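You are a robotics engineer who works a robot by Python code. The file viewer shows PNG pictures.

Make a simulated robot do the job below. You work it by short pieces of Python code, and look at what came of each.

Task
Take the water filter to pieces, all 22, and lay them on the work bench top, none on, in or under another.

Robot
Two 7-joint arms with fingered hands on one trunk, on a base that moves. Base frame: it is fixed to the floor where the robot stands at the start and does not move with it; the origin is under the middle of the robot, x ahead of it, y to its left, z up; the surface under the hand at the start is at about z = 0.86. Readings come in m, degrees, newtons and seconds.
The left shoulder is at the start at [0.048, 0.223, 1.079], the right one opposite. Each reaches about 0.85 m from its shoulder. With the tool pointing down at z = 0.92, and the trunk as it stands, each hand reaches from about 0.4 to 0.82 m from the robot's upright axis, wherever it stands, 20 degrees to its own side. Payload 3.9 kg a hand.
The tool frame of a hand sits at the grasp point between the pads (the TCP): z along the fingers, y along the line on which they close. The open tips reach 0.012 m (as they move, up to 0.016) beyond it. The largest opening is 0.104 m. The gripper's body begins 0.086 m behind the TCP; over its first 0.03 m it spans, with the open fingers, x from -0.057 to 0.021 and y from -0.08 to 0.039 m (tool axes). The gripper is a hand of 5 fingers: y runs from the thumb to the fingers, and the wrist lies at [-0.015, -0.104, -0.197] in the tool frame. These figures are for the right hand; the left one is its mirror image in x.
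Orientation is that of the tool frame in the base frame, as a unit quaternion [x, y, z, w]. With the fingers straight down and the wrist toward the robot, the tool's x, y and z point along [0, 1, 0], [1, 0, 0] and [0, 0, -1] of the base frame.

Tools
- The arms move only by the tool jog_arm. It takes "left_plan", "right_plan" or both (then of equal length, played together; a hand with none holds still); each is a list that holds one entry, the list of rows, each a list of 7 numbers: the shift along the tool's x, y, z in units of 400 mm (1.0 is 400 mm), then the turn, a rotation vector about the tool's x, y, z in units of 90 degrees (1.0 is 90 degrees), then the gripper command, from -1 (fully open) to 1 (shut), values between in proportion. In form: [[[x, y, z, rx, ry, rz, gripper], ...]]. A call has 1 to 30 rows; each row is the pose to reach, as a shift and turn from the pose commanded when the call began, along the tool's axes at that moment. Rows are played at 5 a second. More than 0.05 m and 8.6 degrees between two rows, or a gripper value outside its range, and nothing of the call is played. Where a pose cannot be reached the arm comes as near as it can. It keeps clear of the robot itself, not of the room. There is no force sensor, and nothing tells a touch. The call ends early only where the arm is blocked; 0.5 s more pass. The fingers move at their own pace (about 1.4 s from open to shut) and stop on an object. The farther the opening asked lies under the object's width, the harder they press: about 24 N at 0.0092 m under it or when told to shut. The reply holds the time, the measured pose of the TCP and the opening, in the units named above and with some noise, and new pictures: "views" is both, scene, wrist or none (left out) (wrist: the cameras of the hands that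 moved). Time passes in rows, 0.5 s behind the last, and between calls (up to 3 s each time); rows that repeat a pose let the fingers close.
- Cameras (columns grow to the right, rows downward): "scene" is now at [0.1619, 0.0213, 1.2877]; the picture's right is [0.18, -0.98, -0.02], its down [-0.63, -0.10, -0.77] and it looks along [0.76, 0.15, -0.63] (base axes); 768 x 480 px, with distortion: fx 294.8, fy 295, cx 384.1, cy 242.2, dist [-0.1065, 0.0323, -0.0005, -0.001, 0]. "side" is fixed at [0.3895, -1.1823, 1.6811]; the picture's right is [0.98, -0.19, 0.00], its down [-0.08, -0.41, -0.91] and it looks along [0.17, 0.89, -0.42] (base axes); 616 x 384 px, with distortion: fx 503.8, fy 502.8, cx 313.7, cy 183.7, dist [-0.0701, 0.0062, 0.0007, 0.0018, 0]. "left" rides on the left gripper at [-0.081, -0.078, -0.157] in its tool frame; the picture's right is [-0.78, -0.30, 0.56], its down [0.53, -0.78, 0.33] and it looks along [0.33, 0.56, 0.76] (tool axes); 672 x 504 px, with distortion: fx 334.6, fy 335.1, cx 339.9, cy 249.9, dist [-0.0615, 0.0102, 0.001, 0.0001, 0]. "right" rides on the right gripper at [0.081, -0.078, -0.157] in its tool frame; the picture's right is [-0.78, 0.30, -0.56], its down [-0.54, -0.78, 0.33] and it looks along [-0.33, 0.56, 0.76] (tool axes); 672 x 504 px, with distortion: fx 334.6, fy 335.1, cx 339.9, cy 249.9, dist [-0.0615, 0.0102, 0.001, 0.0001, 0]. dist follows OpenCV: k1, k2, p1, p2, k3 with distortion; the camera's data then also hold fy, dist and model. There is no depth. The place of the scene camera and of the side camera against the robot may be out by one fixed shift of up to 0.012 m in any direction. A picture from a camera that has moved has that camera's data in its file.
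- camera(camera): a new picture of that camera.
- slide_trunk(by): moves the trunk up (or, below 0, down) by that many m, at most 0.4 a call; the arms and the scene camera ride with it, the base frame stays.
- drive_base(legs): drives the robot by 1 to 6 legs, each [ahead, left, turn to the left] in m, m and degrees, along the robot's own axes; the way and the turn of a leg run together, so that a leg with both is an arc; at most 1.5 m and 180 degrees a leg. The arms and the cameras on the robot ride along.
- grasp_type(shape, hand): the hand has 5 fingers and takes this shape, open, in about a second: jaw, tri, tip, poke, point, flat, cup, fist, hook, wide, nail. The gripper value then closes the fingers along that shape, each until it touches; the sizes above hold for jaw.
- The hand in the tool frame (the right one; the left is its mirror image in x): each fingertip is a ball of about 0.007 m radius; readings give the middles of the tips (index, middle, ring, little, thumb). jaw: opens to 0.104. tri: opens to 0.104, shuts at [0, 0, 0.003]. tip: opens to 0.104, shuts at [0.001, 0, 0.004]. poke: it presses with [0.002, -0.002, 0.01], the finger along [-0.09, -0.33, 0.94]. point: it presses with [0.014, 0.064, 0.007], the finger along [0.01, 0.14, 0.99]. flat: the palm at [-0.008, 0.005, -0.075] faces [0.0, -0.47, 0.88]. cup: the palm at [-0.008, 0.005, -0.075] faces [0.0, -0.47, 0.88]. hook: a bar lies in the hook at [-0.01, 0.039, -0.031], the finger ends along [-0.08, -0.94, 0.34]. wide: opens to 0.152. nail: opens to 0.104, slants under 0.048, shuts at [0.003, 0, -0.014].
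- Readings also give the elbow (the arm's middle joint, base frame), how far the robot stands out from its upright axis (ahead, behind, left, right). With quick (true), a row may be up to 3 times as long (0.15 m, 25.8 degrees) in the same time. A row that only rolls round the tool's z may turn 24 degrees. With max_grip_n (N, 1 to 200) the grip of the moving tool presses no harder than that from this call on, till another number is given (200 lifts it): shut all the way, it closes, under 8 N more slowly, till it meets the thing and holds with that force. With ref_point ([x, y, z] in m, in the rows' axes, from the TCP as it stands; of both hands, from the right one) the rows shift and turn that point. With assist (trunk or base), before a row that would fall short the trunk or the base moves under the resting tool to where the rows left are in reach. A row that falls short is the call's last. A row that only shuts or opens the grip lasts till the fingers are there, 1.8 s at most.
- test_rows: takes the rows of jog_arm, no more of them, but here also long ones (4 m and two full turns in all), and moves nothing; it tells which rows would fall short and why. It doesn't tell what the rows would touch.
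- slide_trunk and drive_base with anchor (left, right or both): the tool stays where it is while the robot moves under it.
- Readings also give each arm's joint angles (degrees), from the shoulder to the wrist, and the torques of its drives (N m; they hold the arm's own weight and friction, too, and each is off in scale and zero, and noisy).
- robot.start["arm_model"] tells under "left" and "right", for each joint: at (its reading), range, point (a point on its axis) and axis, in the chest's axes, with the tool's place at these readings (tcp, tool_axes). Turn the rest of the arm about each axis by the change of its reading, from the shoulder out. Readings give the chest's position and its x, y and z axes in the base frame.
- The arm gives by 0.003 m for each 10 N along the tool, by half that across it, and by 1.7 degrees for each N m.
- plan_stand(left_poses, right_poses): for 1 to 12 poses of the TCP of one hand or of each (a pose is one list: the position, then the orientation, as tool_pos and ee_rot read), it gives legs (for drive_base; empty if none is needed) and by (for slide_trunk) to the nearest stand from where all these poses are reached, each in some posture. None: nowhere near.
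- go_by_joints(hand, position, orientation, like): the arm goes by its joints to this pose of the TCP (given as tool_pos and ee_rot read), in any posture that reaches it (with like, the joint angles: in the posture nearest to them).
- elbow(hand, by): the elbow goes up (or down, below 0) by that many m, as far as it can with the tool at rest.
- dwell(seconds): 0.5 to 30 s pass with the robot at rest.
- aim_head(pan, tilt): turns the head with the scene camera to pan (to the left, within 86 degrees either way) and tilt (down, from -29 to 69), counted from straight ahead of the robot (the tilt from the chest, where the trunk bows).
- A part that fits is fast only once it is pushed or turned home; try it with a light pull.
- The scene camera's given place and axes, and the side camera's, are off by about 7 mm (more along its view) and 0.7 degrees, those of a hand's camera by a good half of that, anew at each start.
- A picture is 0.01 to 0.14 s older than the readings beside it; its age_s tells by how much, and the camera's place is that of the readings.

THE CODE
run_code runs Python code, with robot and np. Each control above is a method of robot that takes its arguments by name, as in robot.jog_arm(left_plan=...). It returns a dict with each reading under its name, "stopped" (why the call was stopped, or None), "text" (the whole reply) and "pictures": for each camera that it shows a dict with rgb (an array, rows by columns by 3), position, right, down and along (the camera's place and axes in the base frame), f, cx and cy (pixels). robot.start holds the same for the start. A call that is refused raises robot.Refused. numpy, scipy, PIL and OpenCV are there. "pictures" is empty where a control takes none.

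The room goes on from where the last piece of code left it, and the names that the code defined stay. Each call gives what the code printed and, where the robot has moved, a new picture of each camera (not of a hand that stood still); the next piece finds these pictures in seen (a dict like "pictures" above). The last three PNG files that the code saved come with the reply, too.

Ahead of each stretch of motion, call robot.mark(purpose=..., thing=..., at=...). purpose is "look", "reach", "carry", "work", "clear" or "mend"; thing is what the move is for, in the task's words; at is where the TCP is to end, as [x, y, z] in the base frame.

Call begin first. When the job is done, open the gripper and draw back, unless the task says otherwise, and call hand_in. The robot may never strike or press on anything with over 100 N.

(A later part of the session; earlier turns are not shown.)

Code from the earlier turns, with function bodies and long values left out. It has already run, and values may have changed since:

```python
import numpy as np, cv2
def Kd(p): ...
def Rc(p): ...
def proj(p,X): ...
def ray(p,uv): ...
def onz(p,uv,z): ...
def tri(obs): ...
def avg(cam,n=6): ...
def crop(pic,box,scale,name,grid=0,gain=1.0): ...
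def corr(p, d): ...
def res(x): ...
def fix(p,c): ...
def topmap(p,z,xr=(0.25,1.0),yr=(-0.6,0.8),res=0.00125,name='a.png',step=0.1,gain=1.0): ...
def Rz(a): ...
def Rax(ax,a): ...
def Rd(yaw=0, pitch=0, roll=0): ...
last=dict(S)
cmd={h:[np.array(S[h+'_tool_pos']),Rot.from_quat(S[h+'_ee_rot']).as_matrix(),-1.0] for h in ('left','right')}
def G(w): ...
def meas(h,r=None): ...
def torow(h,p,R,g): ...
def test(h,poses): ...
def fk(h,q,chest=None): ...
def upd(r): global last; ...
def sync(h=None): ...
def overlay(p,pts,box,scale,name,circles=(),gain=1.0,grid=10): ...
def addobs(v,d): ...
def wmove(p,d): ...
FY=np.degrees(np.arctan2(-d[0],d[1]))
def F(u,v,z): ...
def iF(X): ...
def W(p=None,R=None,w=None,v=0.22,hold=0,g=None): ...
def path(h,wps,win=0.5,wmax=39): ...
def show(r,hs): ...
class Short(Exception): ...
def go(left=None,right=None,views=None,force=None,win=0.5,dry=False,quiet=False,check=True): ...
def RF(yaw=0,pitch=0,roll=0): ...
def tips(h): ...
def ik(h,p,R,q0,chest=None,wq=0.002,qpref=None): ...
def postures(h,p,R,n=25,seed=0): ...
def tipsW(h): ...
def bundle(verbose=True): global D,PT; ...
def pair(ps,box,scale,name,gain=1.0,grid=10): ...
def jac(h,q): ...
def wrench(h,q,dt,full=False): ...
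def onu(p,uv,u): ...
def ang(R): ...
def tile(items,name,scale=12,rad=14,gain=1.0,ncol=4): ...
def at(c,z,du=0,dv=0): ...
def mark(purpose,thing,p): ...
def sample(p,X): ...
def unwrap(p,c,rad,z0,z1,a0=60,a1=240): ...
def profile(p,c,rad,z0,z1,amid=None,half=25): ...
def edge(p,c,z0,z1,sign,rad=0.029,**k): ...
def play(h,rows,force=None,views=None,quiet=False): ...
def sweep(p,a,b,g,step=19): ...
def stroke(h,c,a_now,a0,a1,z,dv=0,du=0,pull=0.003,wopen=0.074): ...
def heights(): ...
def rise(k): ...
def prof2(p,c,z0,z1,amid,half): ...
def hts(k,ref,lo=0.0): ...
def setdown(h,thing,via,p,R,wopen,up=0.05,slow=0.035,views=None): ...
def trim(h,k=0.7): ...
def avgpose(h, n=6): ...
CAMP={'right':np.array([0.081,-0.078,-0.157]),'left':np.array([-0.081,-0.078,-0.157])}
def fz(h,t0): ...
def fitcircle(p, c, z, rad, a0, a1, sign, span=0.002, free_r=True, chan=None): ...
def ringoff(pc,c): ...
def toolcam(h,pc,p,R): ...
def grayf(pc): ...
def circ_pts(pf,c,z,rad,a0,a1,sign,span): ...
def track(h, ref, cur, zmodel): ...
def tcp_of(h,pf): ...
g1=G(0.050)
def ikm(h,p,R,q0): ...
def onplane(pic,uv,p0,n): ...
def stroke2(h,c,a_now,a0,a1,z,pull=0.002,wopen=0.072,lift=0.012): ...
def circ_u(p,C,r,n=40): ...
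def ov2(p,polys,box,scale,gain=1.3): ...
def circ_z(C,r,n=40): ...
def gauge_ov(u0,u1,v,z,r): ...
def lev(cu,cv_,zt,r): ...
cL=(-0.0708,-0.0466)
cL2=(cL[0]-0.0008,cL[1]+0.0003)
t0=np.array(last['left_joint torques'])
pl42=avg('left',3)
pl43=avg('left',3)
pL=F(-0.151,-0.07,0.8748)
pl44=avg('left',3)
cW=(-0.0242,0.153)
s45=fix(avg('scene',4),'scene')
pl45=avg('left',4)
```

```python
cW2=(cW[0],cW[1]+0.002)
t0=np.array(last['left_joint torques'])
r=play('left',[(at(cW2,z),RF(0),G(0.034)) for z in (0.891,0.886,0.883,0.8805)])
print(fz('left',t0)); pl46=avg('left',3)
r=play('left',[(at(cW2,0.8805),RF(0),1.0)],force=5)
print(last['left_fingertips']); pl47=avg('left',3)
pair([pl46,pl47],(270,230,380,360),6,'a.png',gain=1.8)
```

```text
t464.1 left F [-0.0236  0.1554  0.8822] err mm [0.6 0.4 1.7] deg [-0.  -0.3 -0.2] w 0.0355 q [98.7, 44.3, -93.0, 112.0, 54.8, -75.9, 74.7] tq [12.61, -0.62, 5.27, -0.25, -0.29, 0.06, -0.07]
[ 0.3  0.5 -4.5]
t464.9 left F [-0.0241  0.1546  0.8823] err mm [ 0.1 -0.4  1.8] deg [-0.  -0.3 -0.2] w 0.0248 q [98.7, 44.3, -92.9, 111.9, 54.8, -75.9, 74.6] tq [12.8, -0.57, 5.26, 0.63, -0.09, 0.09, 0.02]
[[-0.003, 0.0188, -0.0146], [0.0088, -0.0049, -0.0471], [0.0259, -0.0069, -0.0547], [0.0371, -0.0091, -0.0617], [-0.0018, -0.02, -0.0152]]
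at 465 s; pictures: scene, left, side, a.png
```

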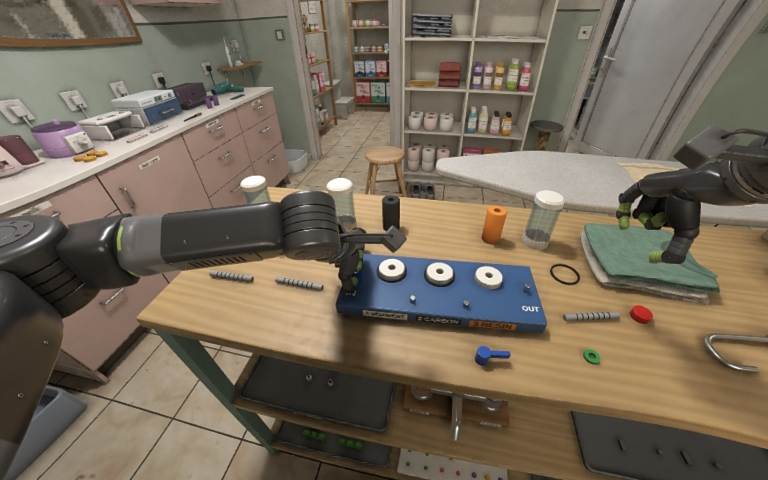

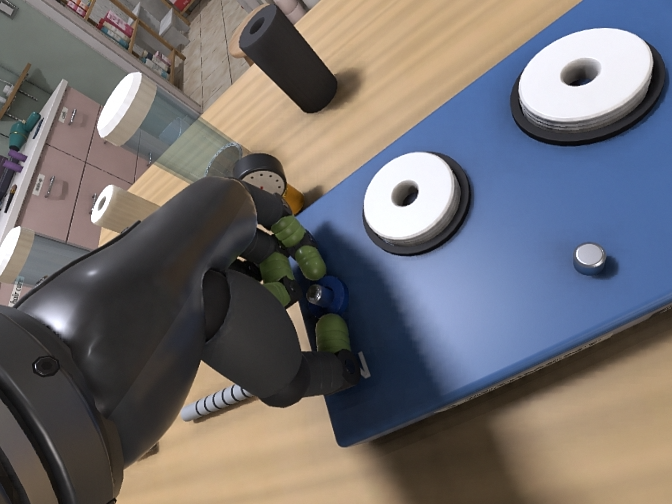

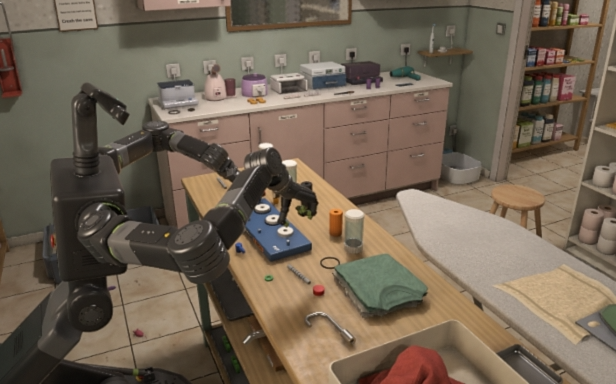

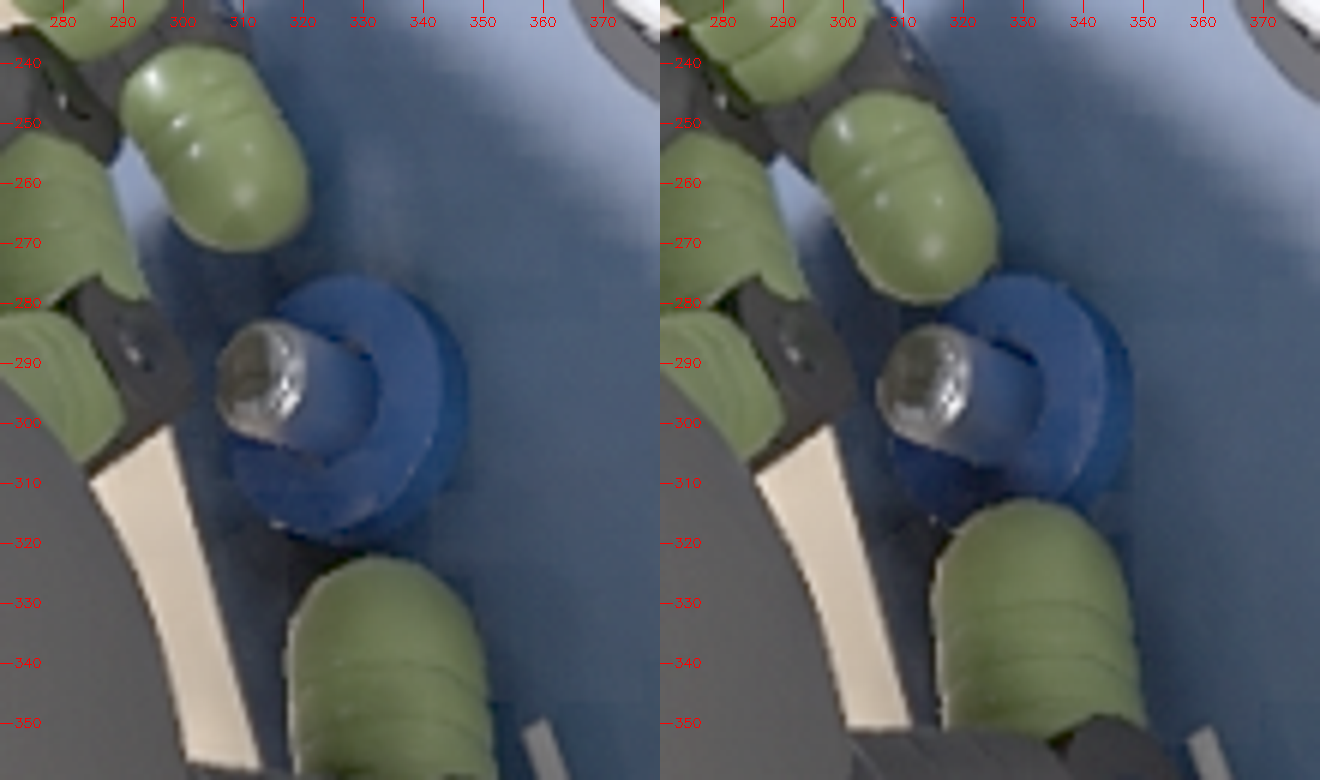

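```python
pW=F(-0.115,0.245,0.8515)
mark('carry','blue washer',pW)
r=play('left',[(at(cW2,z),RF(0),1.0) for z in (0.8805,0.8815,0.885,0.890,0.896,0.903,0.910)],force=5)
print(last['left_fingertips']); pl48=avg('left',3)
pair([pl47,pl48],(270,230,380,360),6,'a.png',gain=1.8)
```

```text
t466.8 left F [-0.0249  0.1556  0.9114] err mm [-0.7  0.6  1.4] deg [-0.2  0.1 -0.2] w 0.0171 q [102.2, 44.3, -91.9, 111.9, 58.9, -77.8, 73.1] tq [15.36, -0.13, 7.4, 0.71, -0.76, 0.13, 0.08]
[[-0.0028, 0.0161, -0.0133], [0.0095, -0.0039, -0.0545], [0.025, -0.0063, -0.0617], [0.0359, -0.0073, -0.067], [-0.0033, -0.0183, -0.0155]]
at 467 s; pictures: scene, left, side, a.png
```

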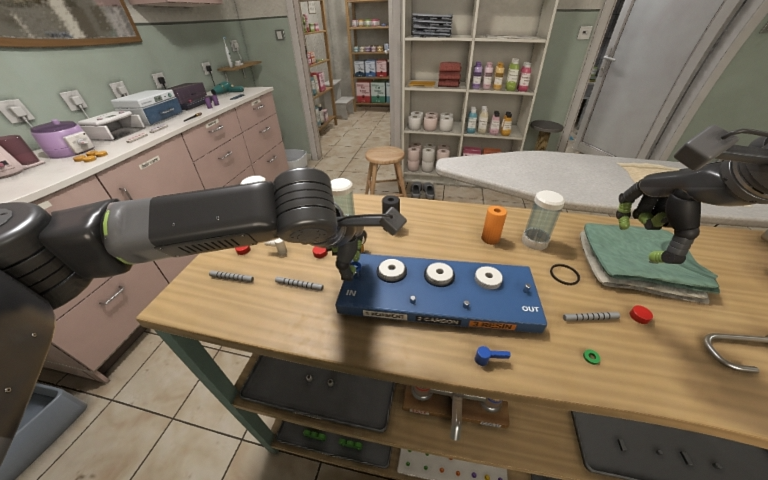

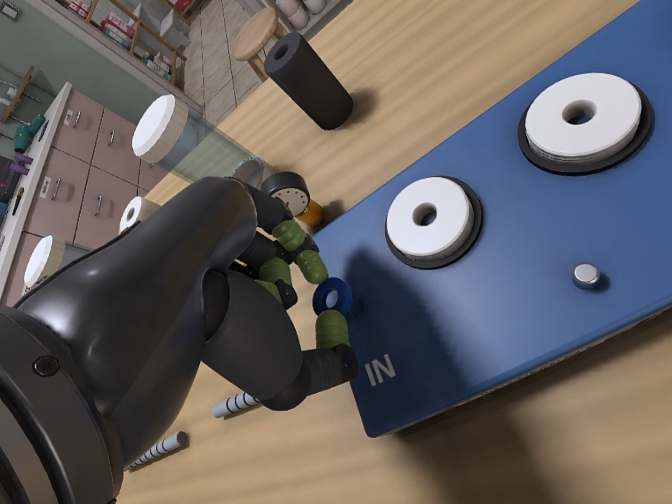

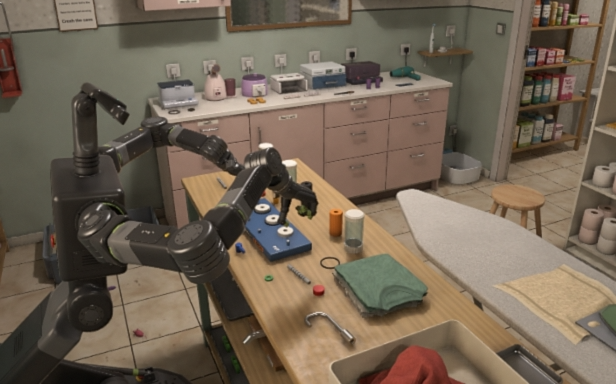

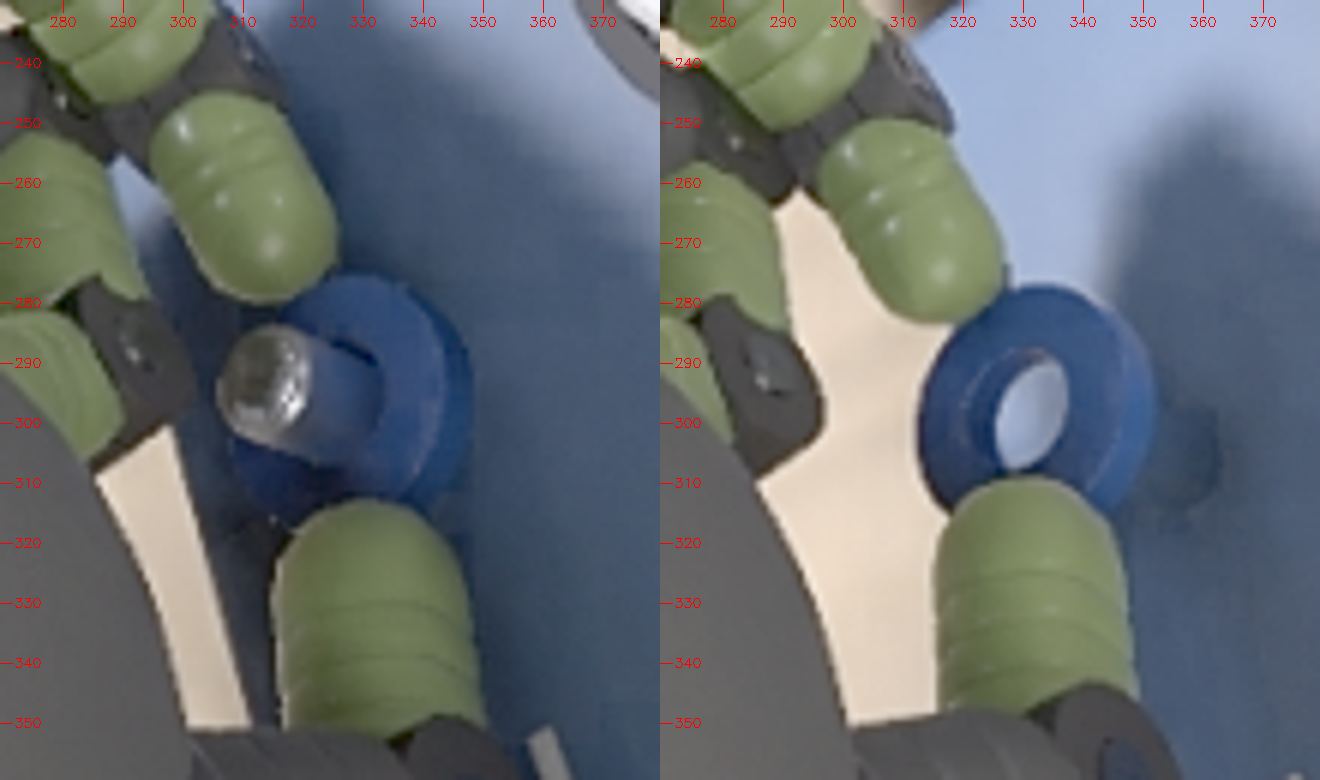

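```python
pW=F(-0.112,0.24,0.853)
r=go(left=[W(F(-0.095,0.228,0.908),v=0.12),W(pW+[0,0,0.025],v=0.1),W(pW,v=0.04)])
pl49=avg('left',3)
pair([pl48,pl49],(270,230,380,360),6,'a.png',gain=1.5)
```

```text
t469.4 left F [-0.1123  0.2407  0.8549] err mm [-0.3  0.7  1.9] deg [ 0.  -0.2 -0.2] w 0.0179 q [96.8, 66.3, -96.3, 131.9, 49.7, -72.6, 74.7] tq [8.49, 0.23, 4.97, 0.83, -0.21, -0.02, -0.04]
at 469 s; pictures: scene, left, side, a.png
```

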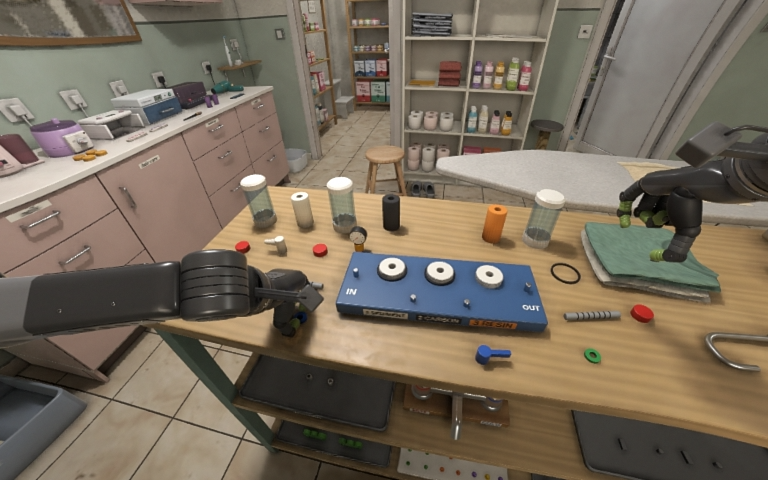

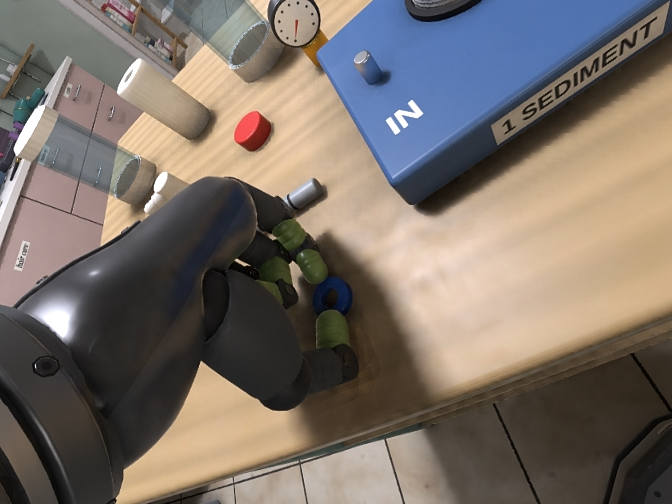

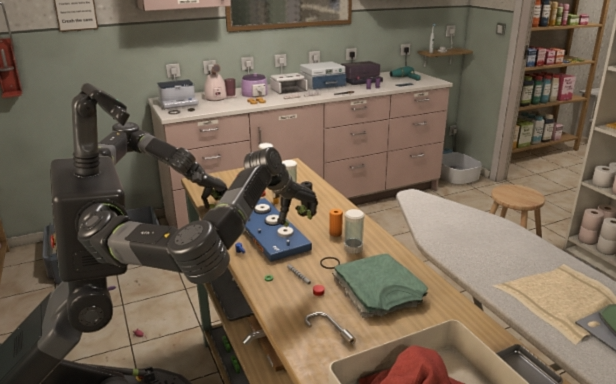

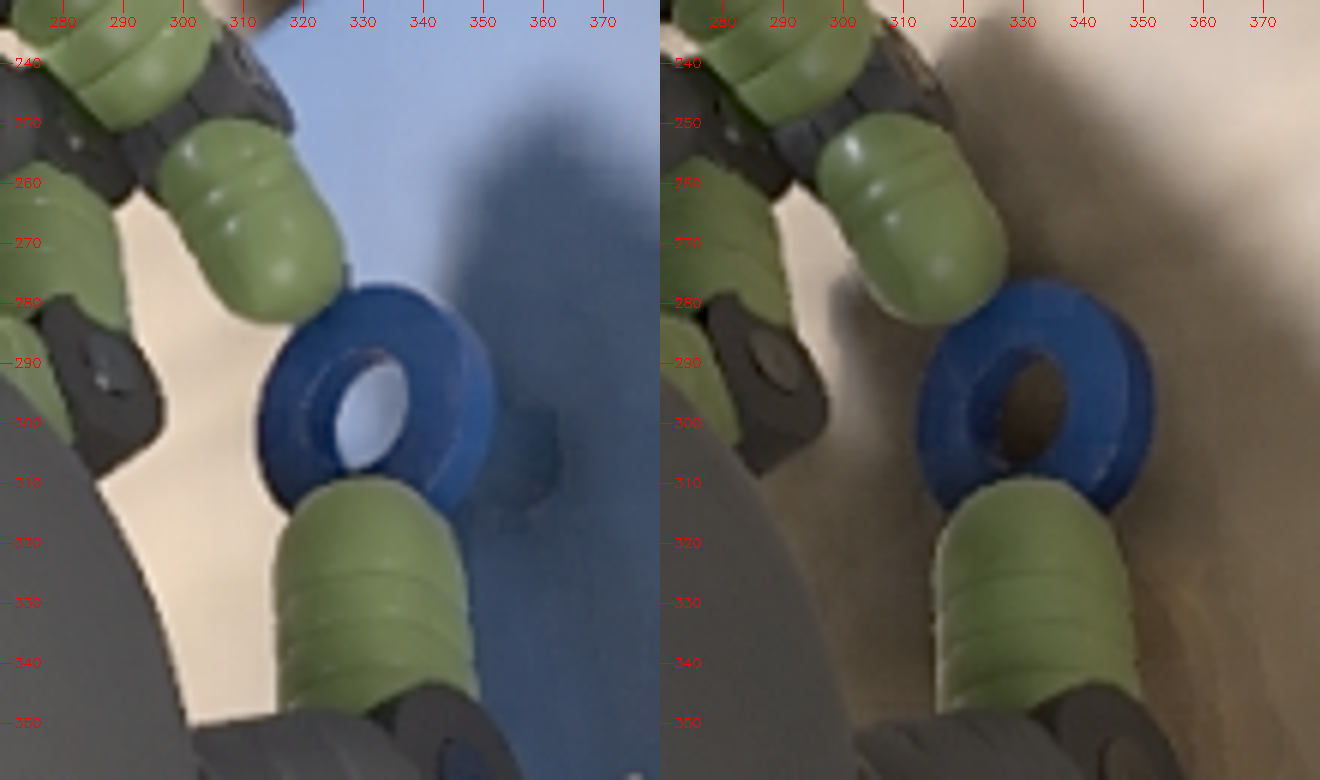

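```python
mark('clear','blue washer',F(-0.11,0.37,1.03))
play('left',[(pW+[0,0,0.0008],RF(0),G(0.034))]*3,quiet=True)
sync('right'); cmd['right'][2]=G(0.056)
YS=24
cS=(-0.0045,-0.002)
mark('reach','black seal',at(cS,0.888))
lw=[W(pW+[0,0,0.06],v=0.15),W(F(-0.11,0.37,1.03),g=G(0.034))]
rw=[W(F(-0.015,-0.05,0.96),RF(YS),w=0.056,v=0.2),W(at(cS,0.925)),W(at(cS,0.8955),v=0.06)]
r=go(left=lw,right=rw)
print(last['right_fingertips'])
ph=avg('right',5); sh=fix(avg('scene',4),'scene')
pt=toolcam('right',ph,*cmd['right'][:2])
T=cmd['right'][0]+np.array(last['right_fingertips'])@cmd['right'][1].T
overlay(pt,list(T[[0,4]]),(270,235,410,385),7,'a.png',circles=[(at(cS,0.9025),0.0242),(at(cS,0.894),0.029)],gain=1.4)
crop(sh,(405,235,485,305),11,'b.png')
```

```text
t474.8 left F [-0.1105  0.3711  1.027 ] err mm [-0.5  1.1 -3. ] deg [-0.2  0.1 -0.1] w 0.0334 q [116.0, 81.5, -81.9, 118.8, 82.1, -83.3, 39.1] tq [8.62, -4.94, 6.48, -1.06, -0.4, 0.47, 0.04]
t474.8 right F [-0.0035  0.0009  0.8989] err mm [1.  2.9 3.4] deg [ 0.2 -0.1  0.1] w 0.0561 q [105.2, 24.2, -98.6, 95.6, -112.7, 59.1, -125.7] tq [23.5, 0.13, 6.79, 0.5, -0.54, -0.66, 0.06]
[[0.0, 0.0343, -0.0078], [-0.0097, -0.0043, -0.0473], [-0.0251, -0.0075, -0.0547], [-0.0361, -0.0085, -0.061], [-0.0006, -0.0363, -0.0092]]
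at 475 s; pictures: scene, right, left, side, a.png, b.png
```

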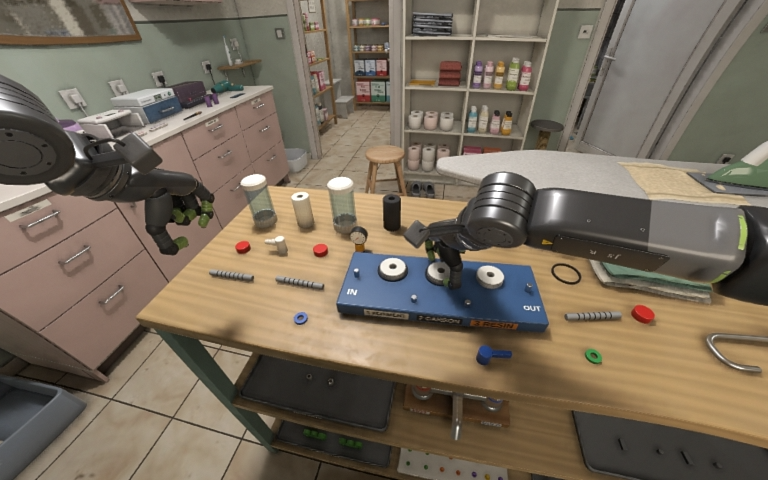

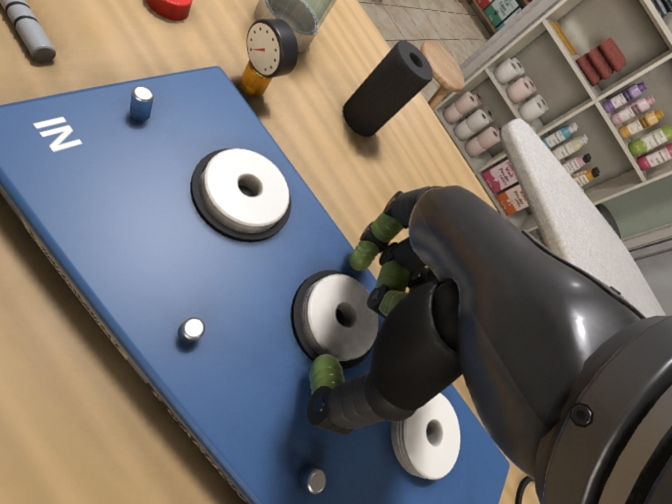

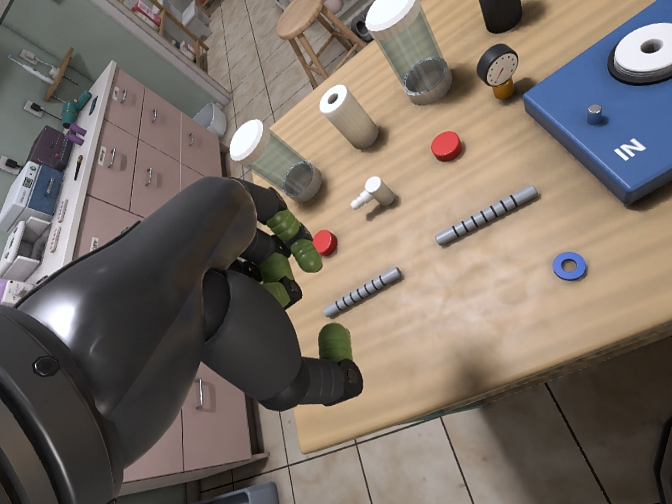

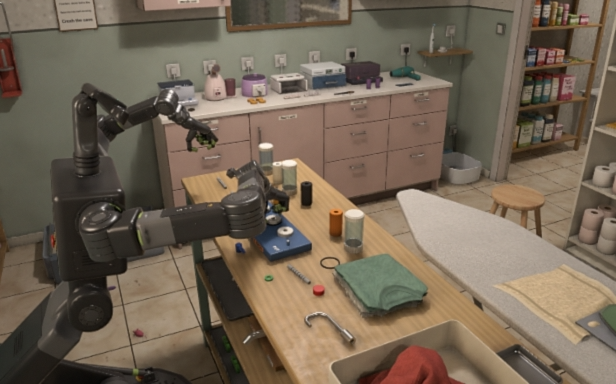

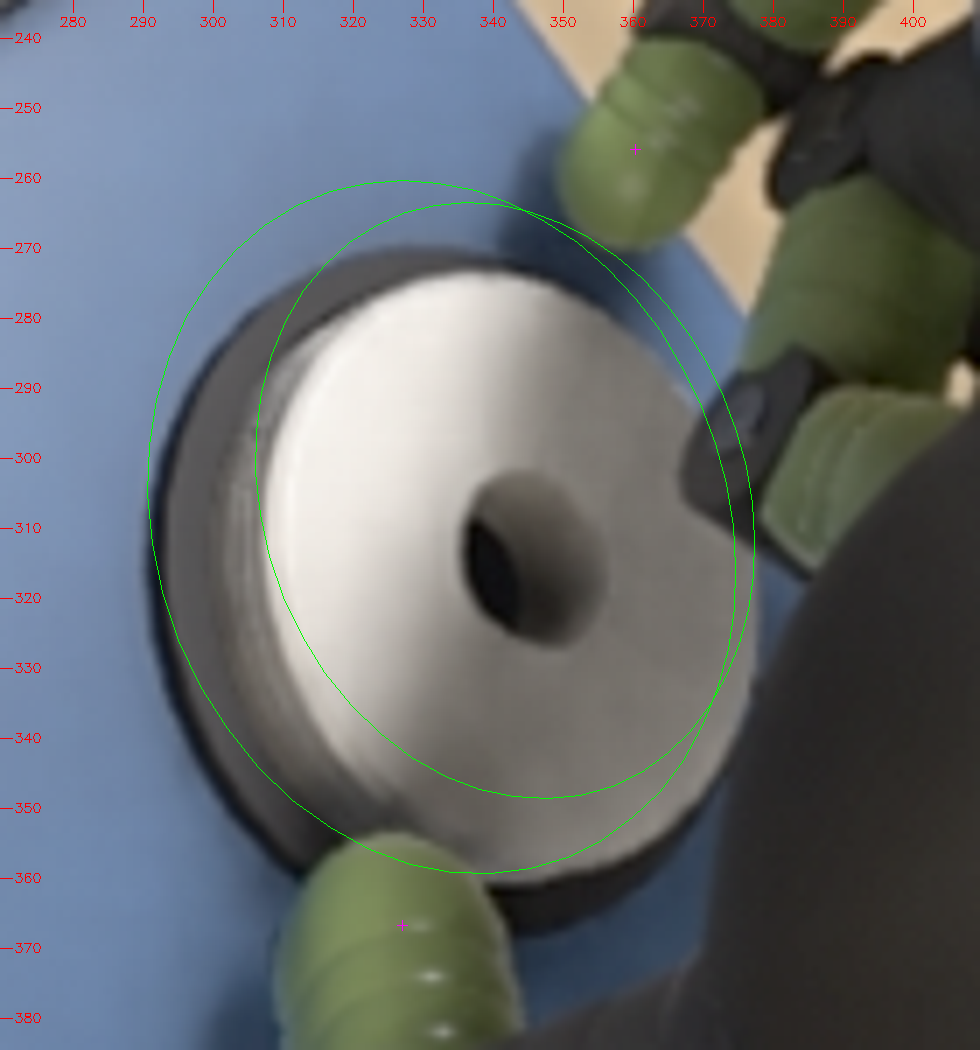

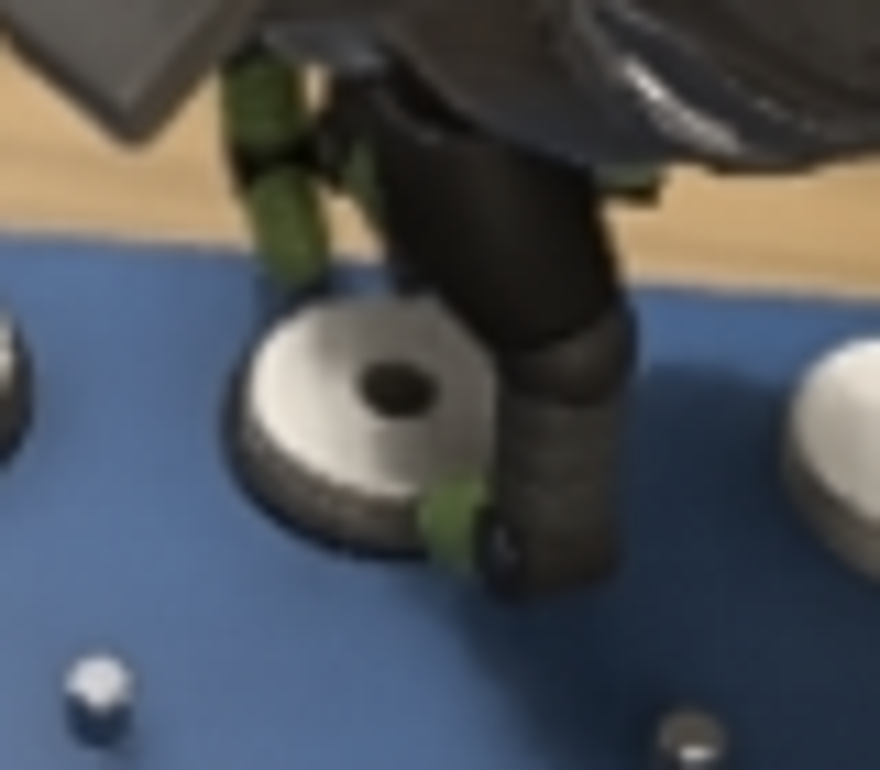

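```python
def truep(h,pic):
    M=np.array([pic['right'],pic['down'],pic['along']]).T
    return np.array(pic['position'])-cmd[h][1]@CAMP[h]
def relboss(pic,c,h='right',dcx=-0.4,dcy=2.9,z=0.9025,zt=None,show=True):
    p=truep(h,pic); R=cmd[h][1]
    if zt is not None: p=np.array([p[0],p[1],zt])
    q=toolcam(h,pic,p,R); q['cx']+=dcx; q['cy']+=dcy
    yaw=np.degrees(np.arctan2(R[1,1],R[0,1]))-FY
    cc=c
    for it in range(3):
        out=fitcircle(q,cc,z,0.0242,yaw-25,yaw+165,-1,span=0.004 if it==0 else 0.0015); cc=out[0]
    ho=fitcircle(q,cc,z,0.007,0,360,1,span=0.0015)
    print('true p',iF(p).round(4),'boss',np.round(out[0],4),round(out[1],5),round(out[2],5),'hole',np.round(ho[0],4),round(ho[1],5))
    print(' boss in tool mm',(1000*(at(cc,z)-p)@R).round(1),'hole',(1000*(at(ho[0],z)-p)@R).round(1))
    if show:
        T=p+np.array(last[h+'_fingertips'])@R.T
        overlay(q,list(T[[0,4]]),(270,235,410,385),7,'a.png',circles=[(at(cc,z),out[1]),(at(ho[0],z),ho[1]),(at(cc,0.894),0.029)],gain=1.4)
    return q,p,cc
q,p,cc=relboss(ph,(-0.005,-0.003))
```

```text
true p [-0.0035  0.0014  0.8973] boss [-0.0046 -0.0027] 0.02428 0.0001 hole [-0.004  -0.0029] 0.00719
 boss in tool mm [-3.3 -2.6 -5.2] hole [-3.7 -2.1 -5.2]
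at 475 s; pictures: a.png
```

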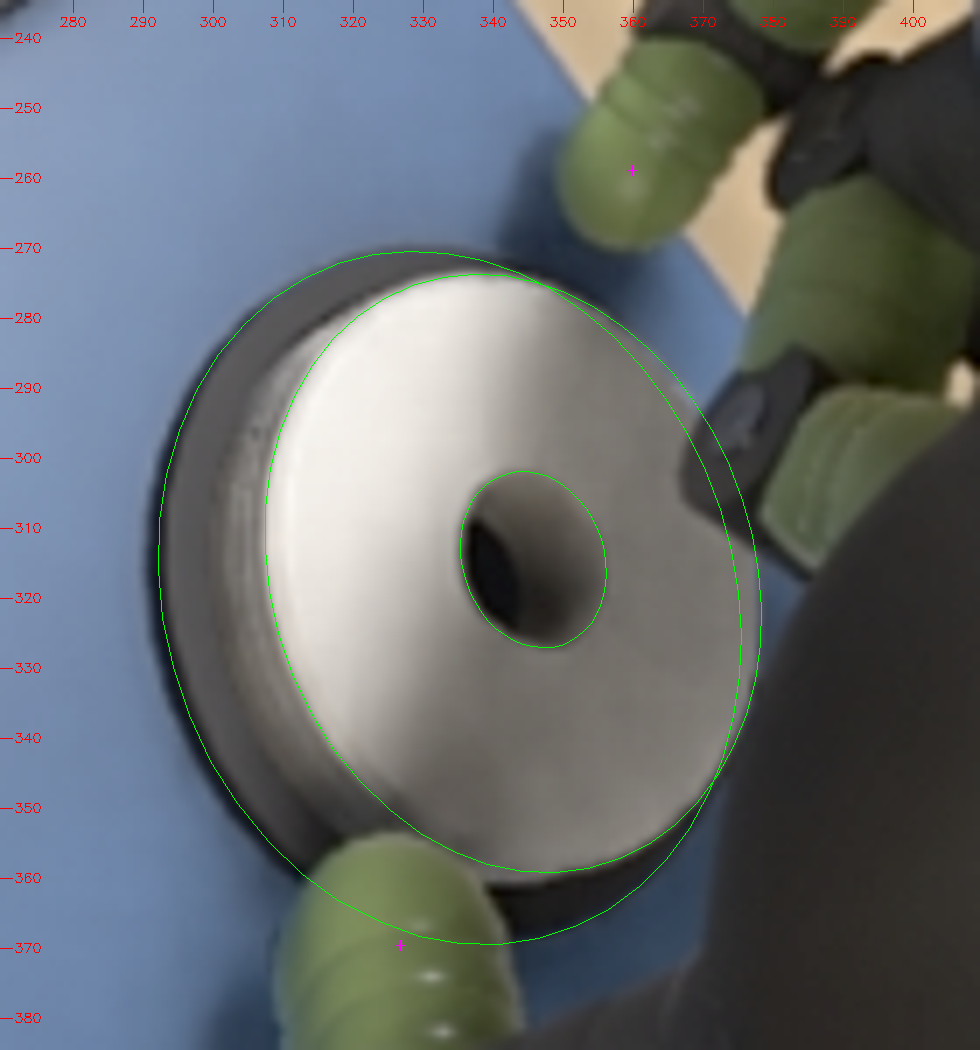

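```python
R=cmd['right'][1]; g0=G(0.056)
pb_=cmd['right'][0]+R@np.array([-0.0039,-0.0016,0])
def atz(p,z): return np.array([p[0],p[1],z])
t0=np.array(last['right_joint torques'])
r=play('right',[(atz(pb_,z),R,g0) for z in (0.894,0.891,0.888,0.8852)])
print(fz('right',t0),last['right_fingertips'])
ph2=avg('right',6)
q,p,cc=relboss(ph2,(-0.004,-0.003))
```

```text
t476.0 right F [-0.0052 -0.0025  0.8897] err mm [-0.8  3.7  4.5] deg [ 0.3 -0.2  0.1] w 0.0555 q [104.5, 24.7, -99.0, 96.1, -113.8, 58.5, -125.4] tq [18.75, -0.53, 4.55, -0.07, -0.3, -0.21, -0.12]
[ 3.9  2.7 -9.5] [[0.0, 0.0351, -0.0078], [-0.0097, -0.0043, -0.0473], [-0.0251, -0.0075, -0.0547], [-0.0361, -0.0085, -0.061], [-0.0006, -0.0363, -0.0092]]
true p [-0.0052 -0.0024  0.8901] boss [-0.0055 -0.0033] 0.0242 0.00017 hole [-0.0049 -0.0035] 0.00707
 boss in tool mm [ -0.7  -0.7 -12.4] hole [ -1.1  -0.2 -12.4]
at 476 s; pictures: scene, right, side, a.png
```

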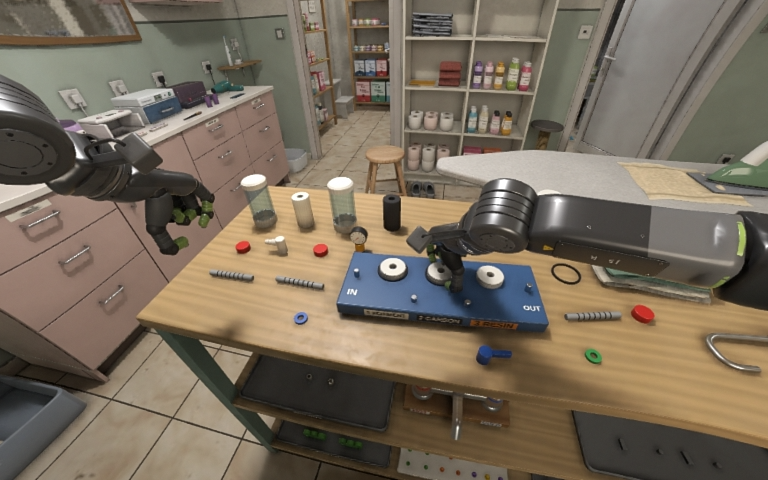

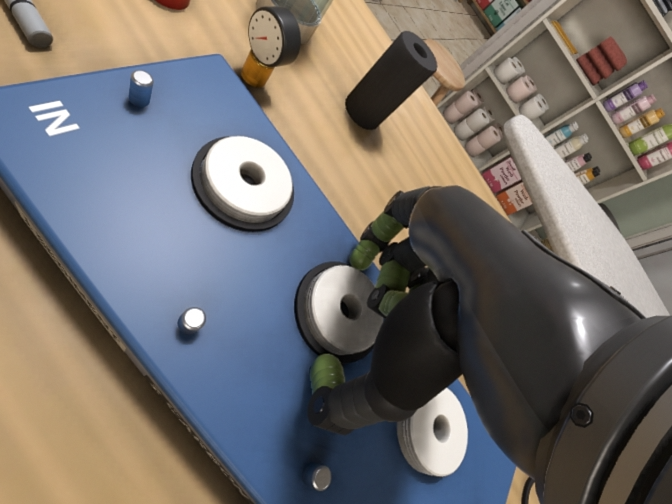

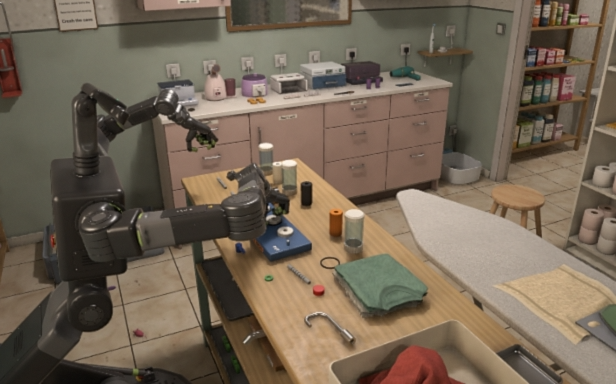

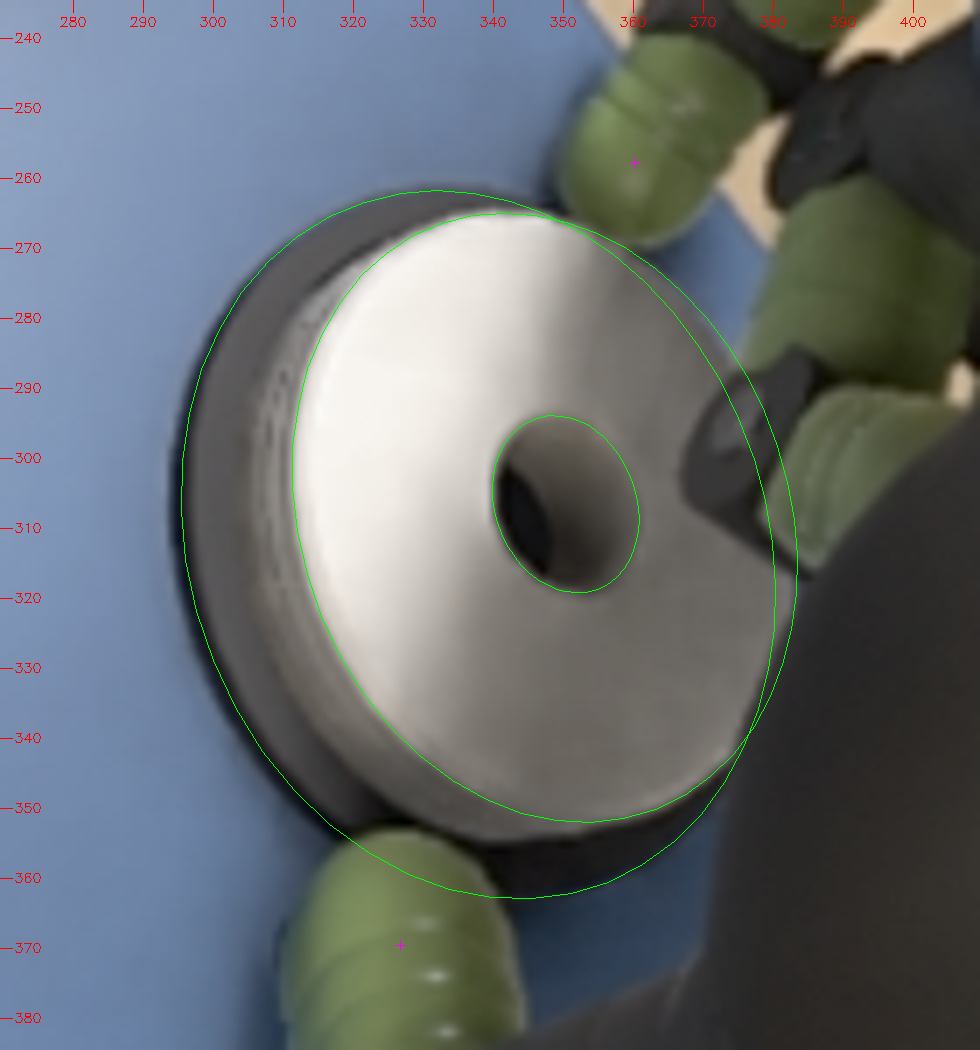

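```python
pb2=pb_+R@np.array([-0.0004,0,0])
r=play('right',[(atz(pb2,0.8852),R,g1)]*4,force=14)
print(fz('right',t0),last['right_fingertips'])
ph3=avg('right',6); sh3=avg('scene',4)
q,p,cc=relboss(ph3,(-0.004,-0.003))
pair([ph2,ph3],(280,235,400,385),5,'b.png',gain=1.5)
```

```text
t477.4 right F [-0.0053 -0.0028  0.8882] err mm [-1.1  3.8  3. ] deg [ 0.3 -0.2  0.1] w 0.0538 q [104.4, 24.9, -99.0, 96.1, -113.9, 58.3, -125.4] tq [20.4, -0.05, 5.02, -0.03, -0.58, -0.28, 0.06]
[ 3.   1.3 -6.5] [[0.0003, 0.033, -0.0097], [-0.0092, -0.0043, -0.0527], [-0.0258, -0.0068, -0.0601], [-0.0362, -0.0068, -0.0658], [-0.0003, -0.0337, -0.0106]]
true p [-0.0053 -0.003   0.889 ] boss [-0.0057 -0.0031] 0.02422 0.00014 hole [-0.0052 -0.0033] 0.00717
 boss in tool mm [  0.1  -0.5 -13.5] hole [ -0.3  -0.1 -13.5]
at 477 s; pictures: scene, side, a.png, b.png
```

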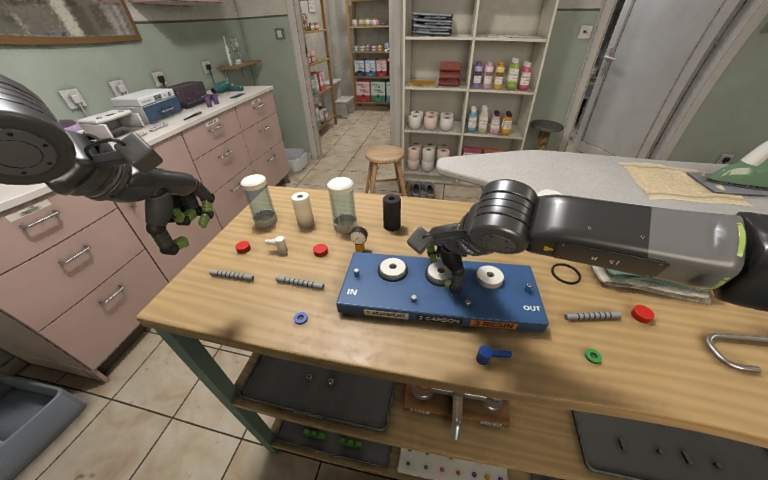

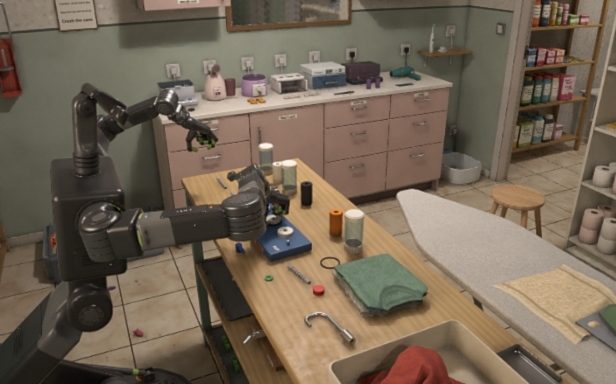

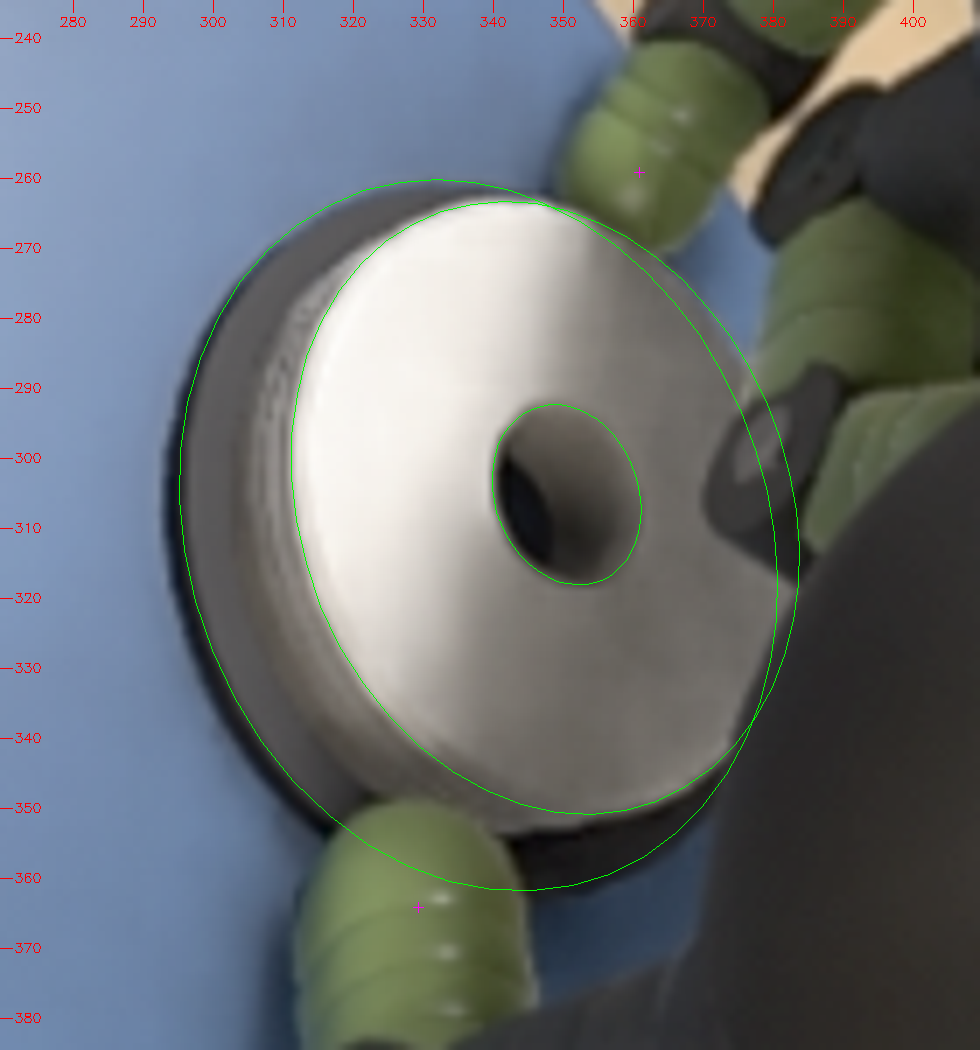

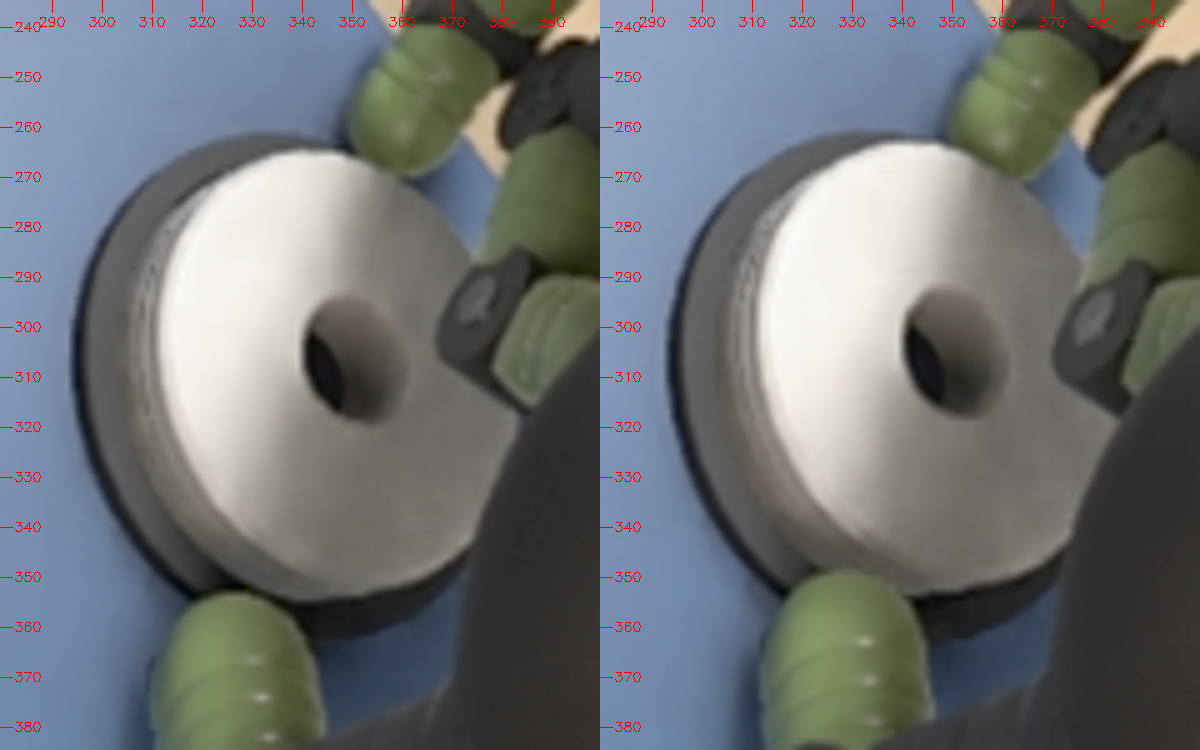

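```python
pS2=F(0.11,-0.035,0.859)
mark('carry','black seal',pS2)
pb3=pb2+R@np.array([0.0006,0.0002,0])
r=play('right',[(atz(pb2,0.8865),R,g1),(atz(pb3,0.888),R,g1),(atz(pb3,0.8897),R,g1),(atz(pb3,0.8912),R,g1)])
print(fz('right',t0),last['right_fingertips'])
ph4=avg('right',6); sh4=avg('scene',4)
q,p,cc=relboss(ph4,(-0.004,-0.003),show=False)
pair([ph3,ph4],(280,235,400,385),6,'a.png',gain=1.5)
pair([sh3,sh4],(415,245,470,295),12,'b.png',gain=1.6)
```

```text
t478.7 right F [-0.0045 -0.0038  0.8918] err mm [-0.2  2.1  0.6] deg [ 0.2 -0.1  0.1] w 0.0536 q [104.7, 25.0, -98.9, 96.3, -113.5, 58.7, -125.5] tq [23.35, -0.56, 6.74, 0.58, -0.41, -0.49, 0.06]
[ 0.   1.  -0.5] [[-0.0004, 0.0314, -0.0109], [-0.0087, -0.0027, -0.0564], [-0.025, -0.0054, -0.063], [-0.037, -0.0065, -0.068], [-0.0004, -0.0318, -0.0111]]
true p [-0.0046 -0.0047  0.8905] boss [-0.0054 -0.0037] 0.02405 0.00011 hole [-0.0047 -0.004 ] 0.00717
 boss in tool mm [  1.2  -0.3 -12. ] hole [  0.6   0.2 -12. ]
at 479 s; pictures: scene, side, a.png, b.png
```

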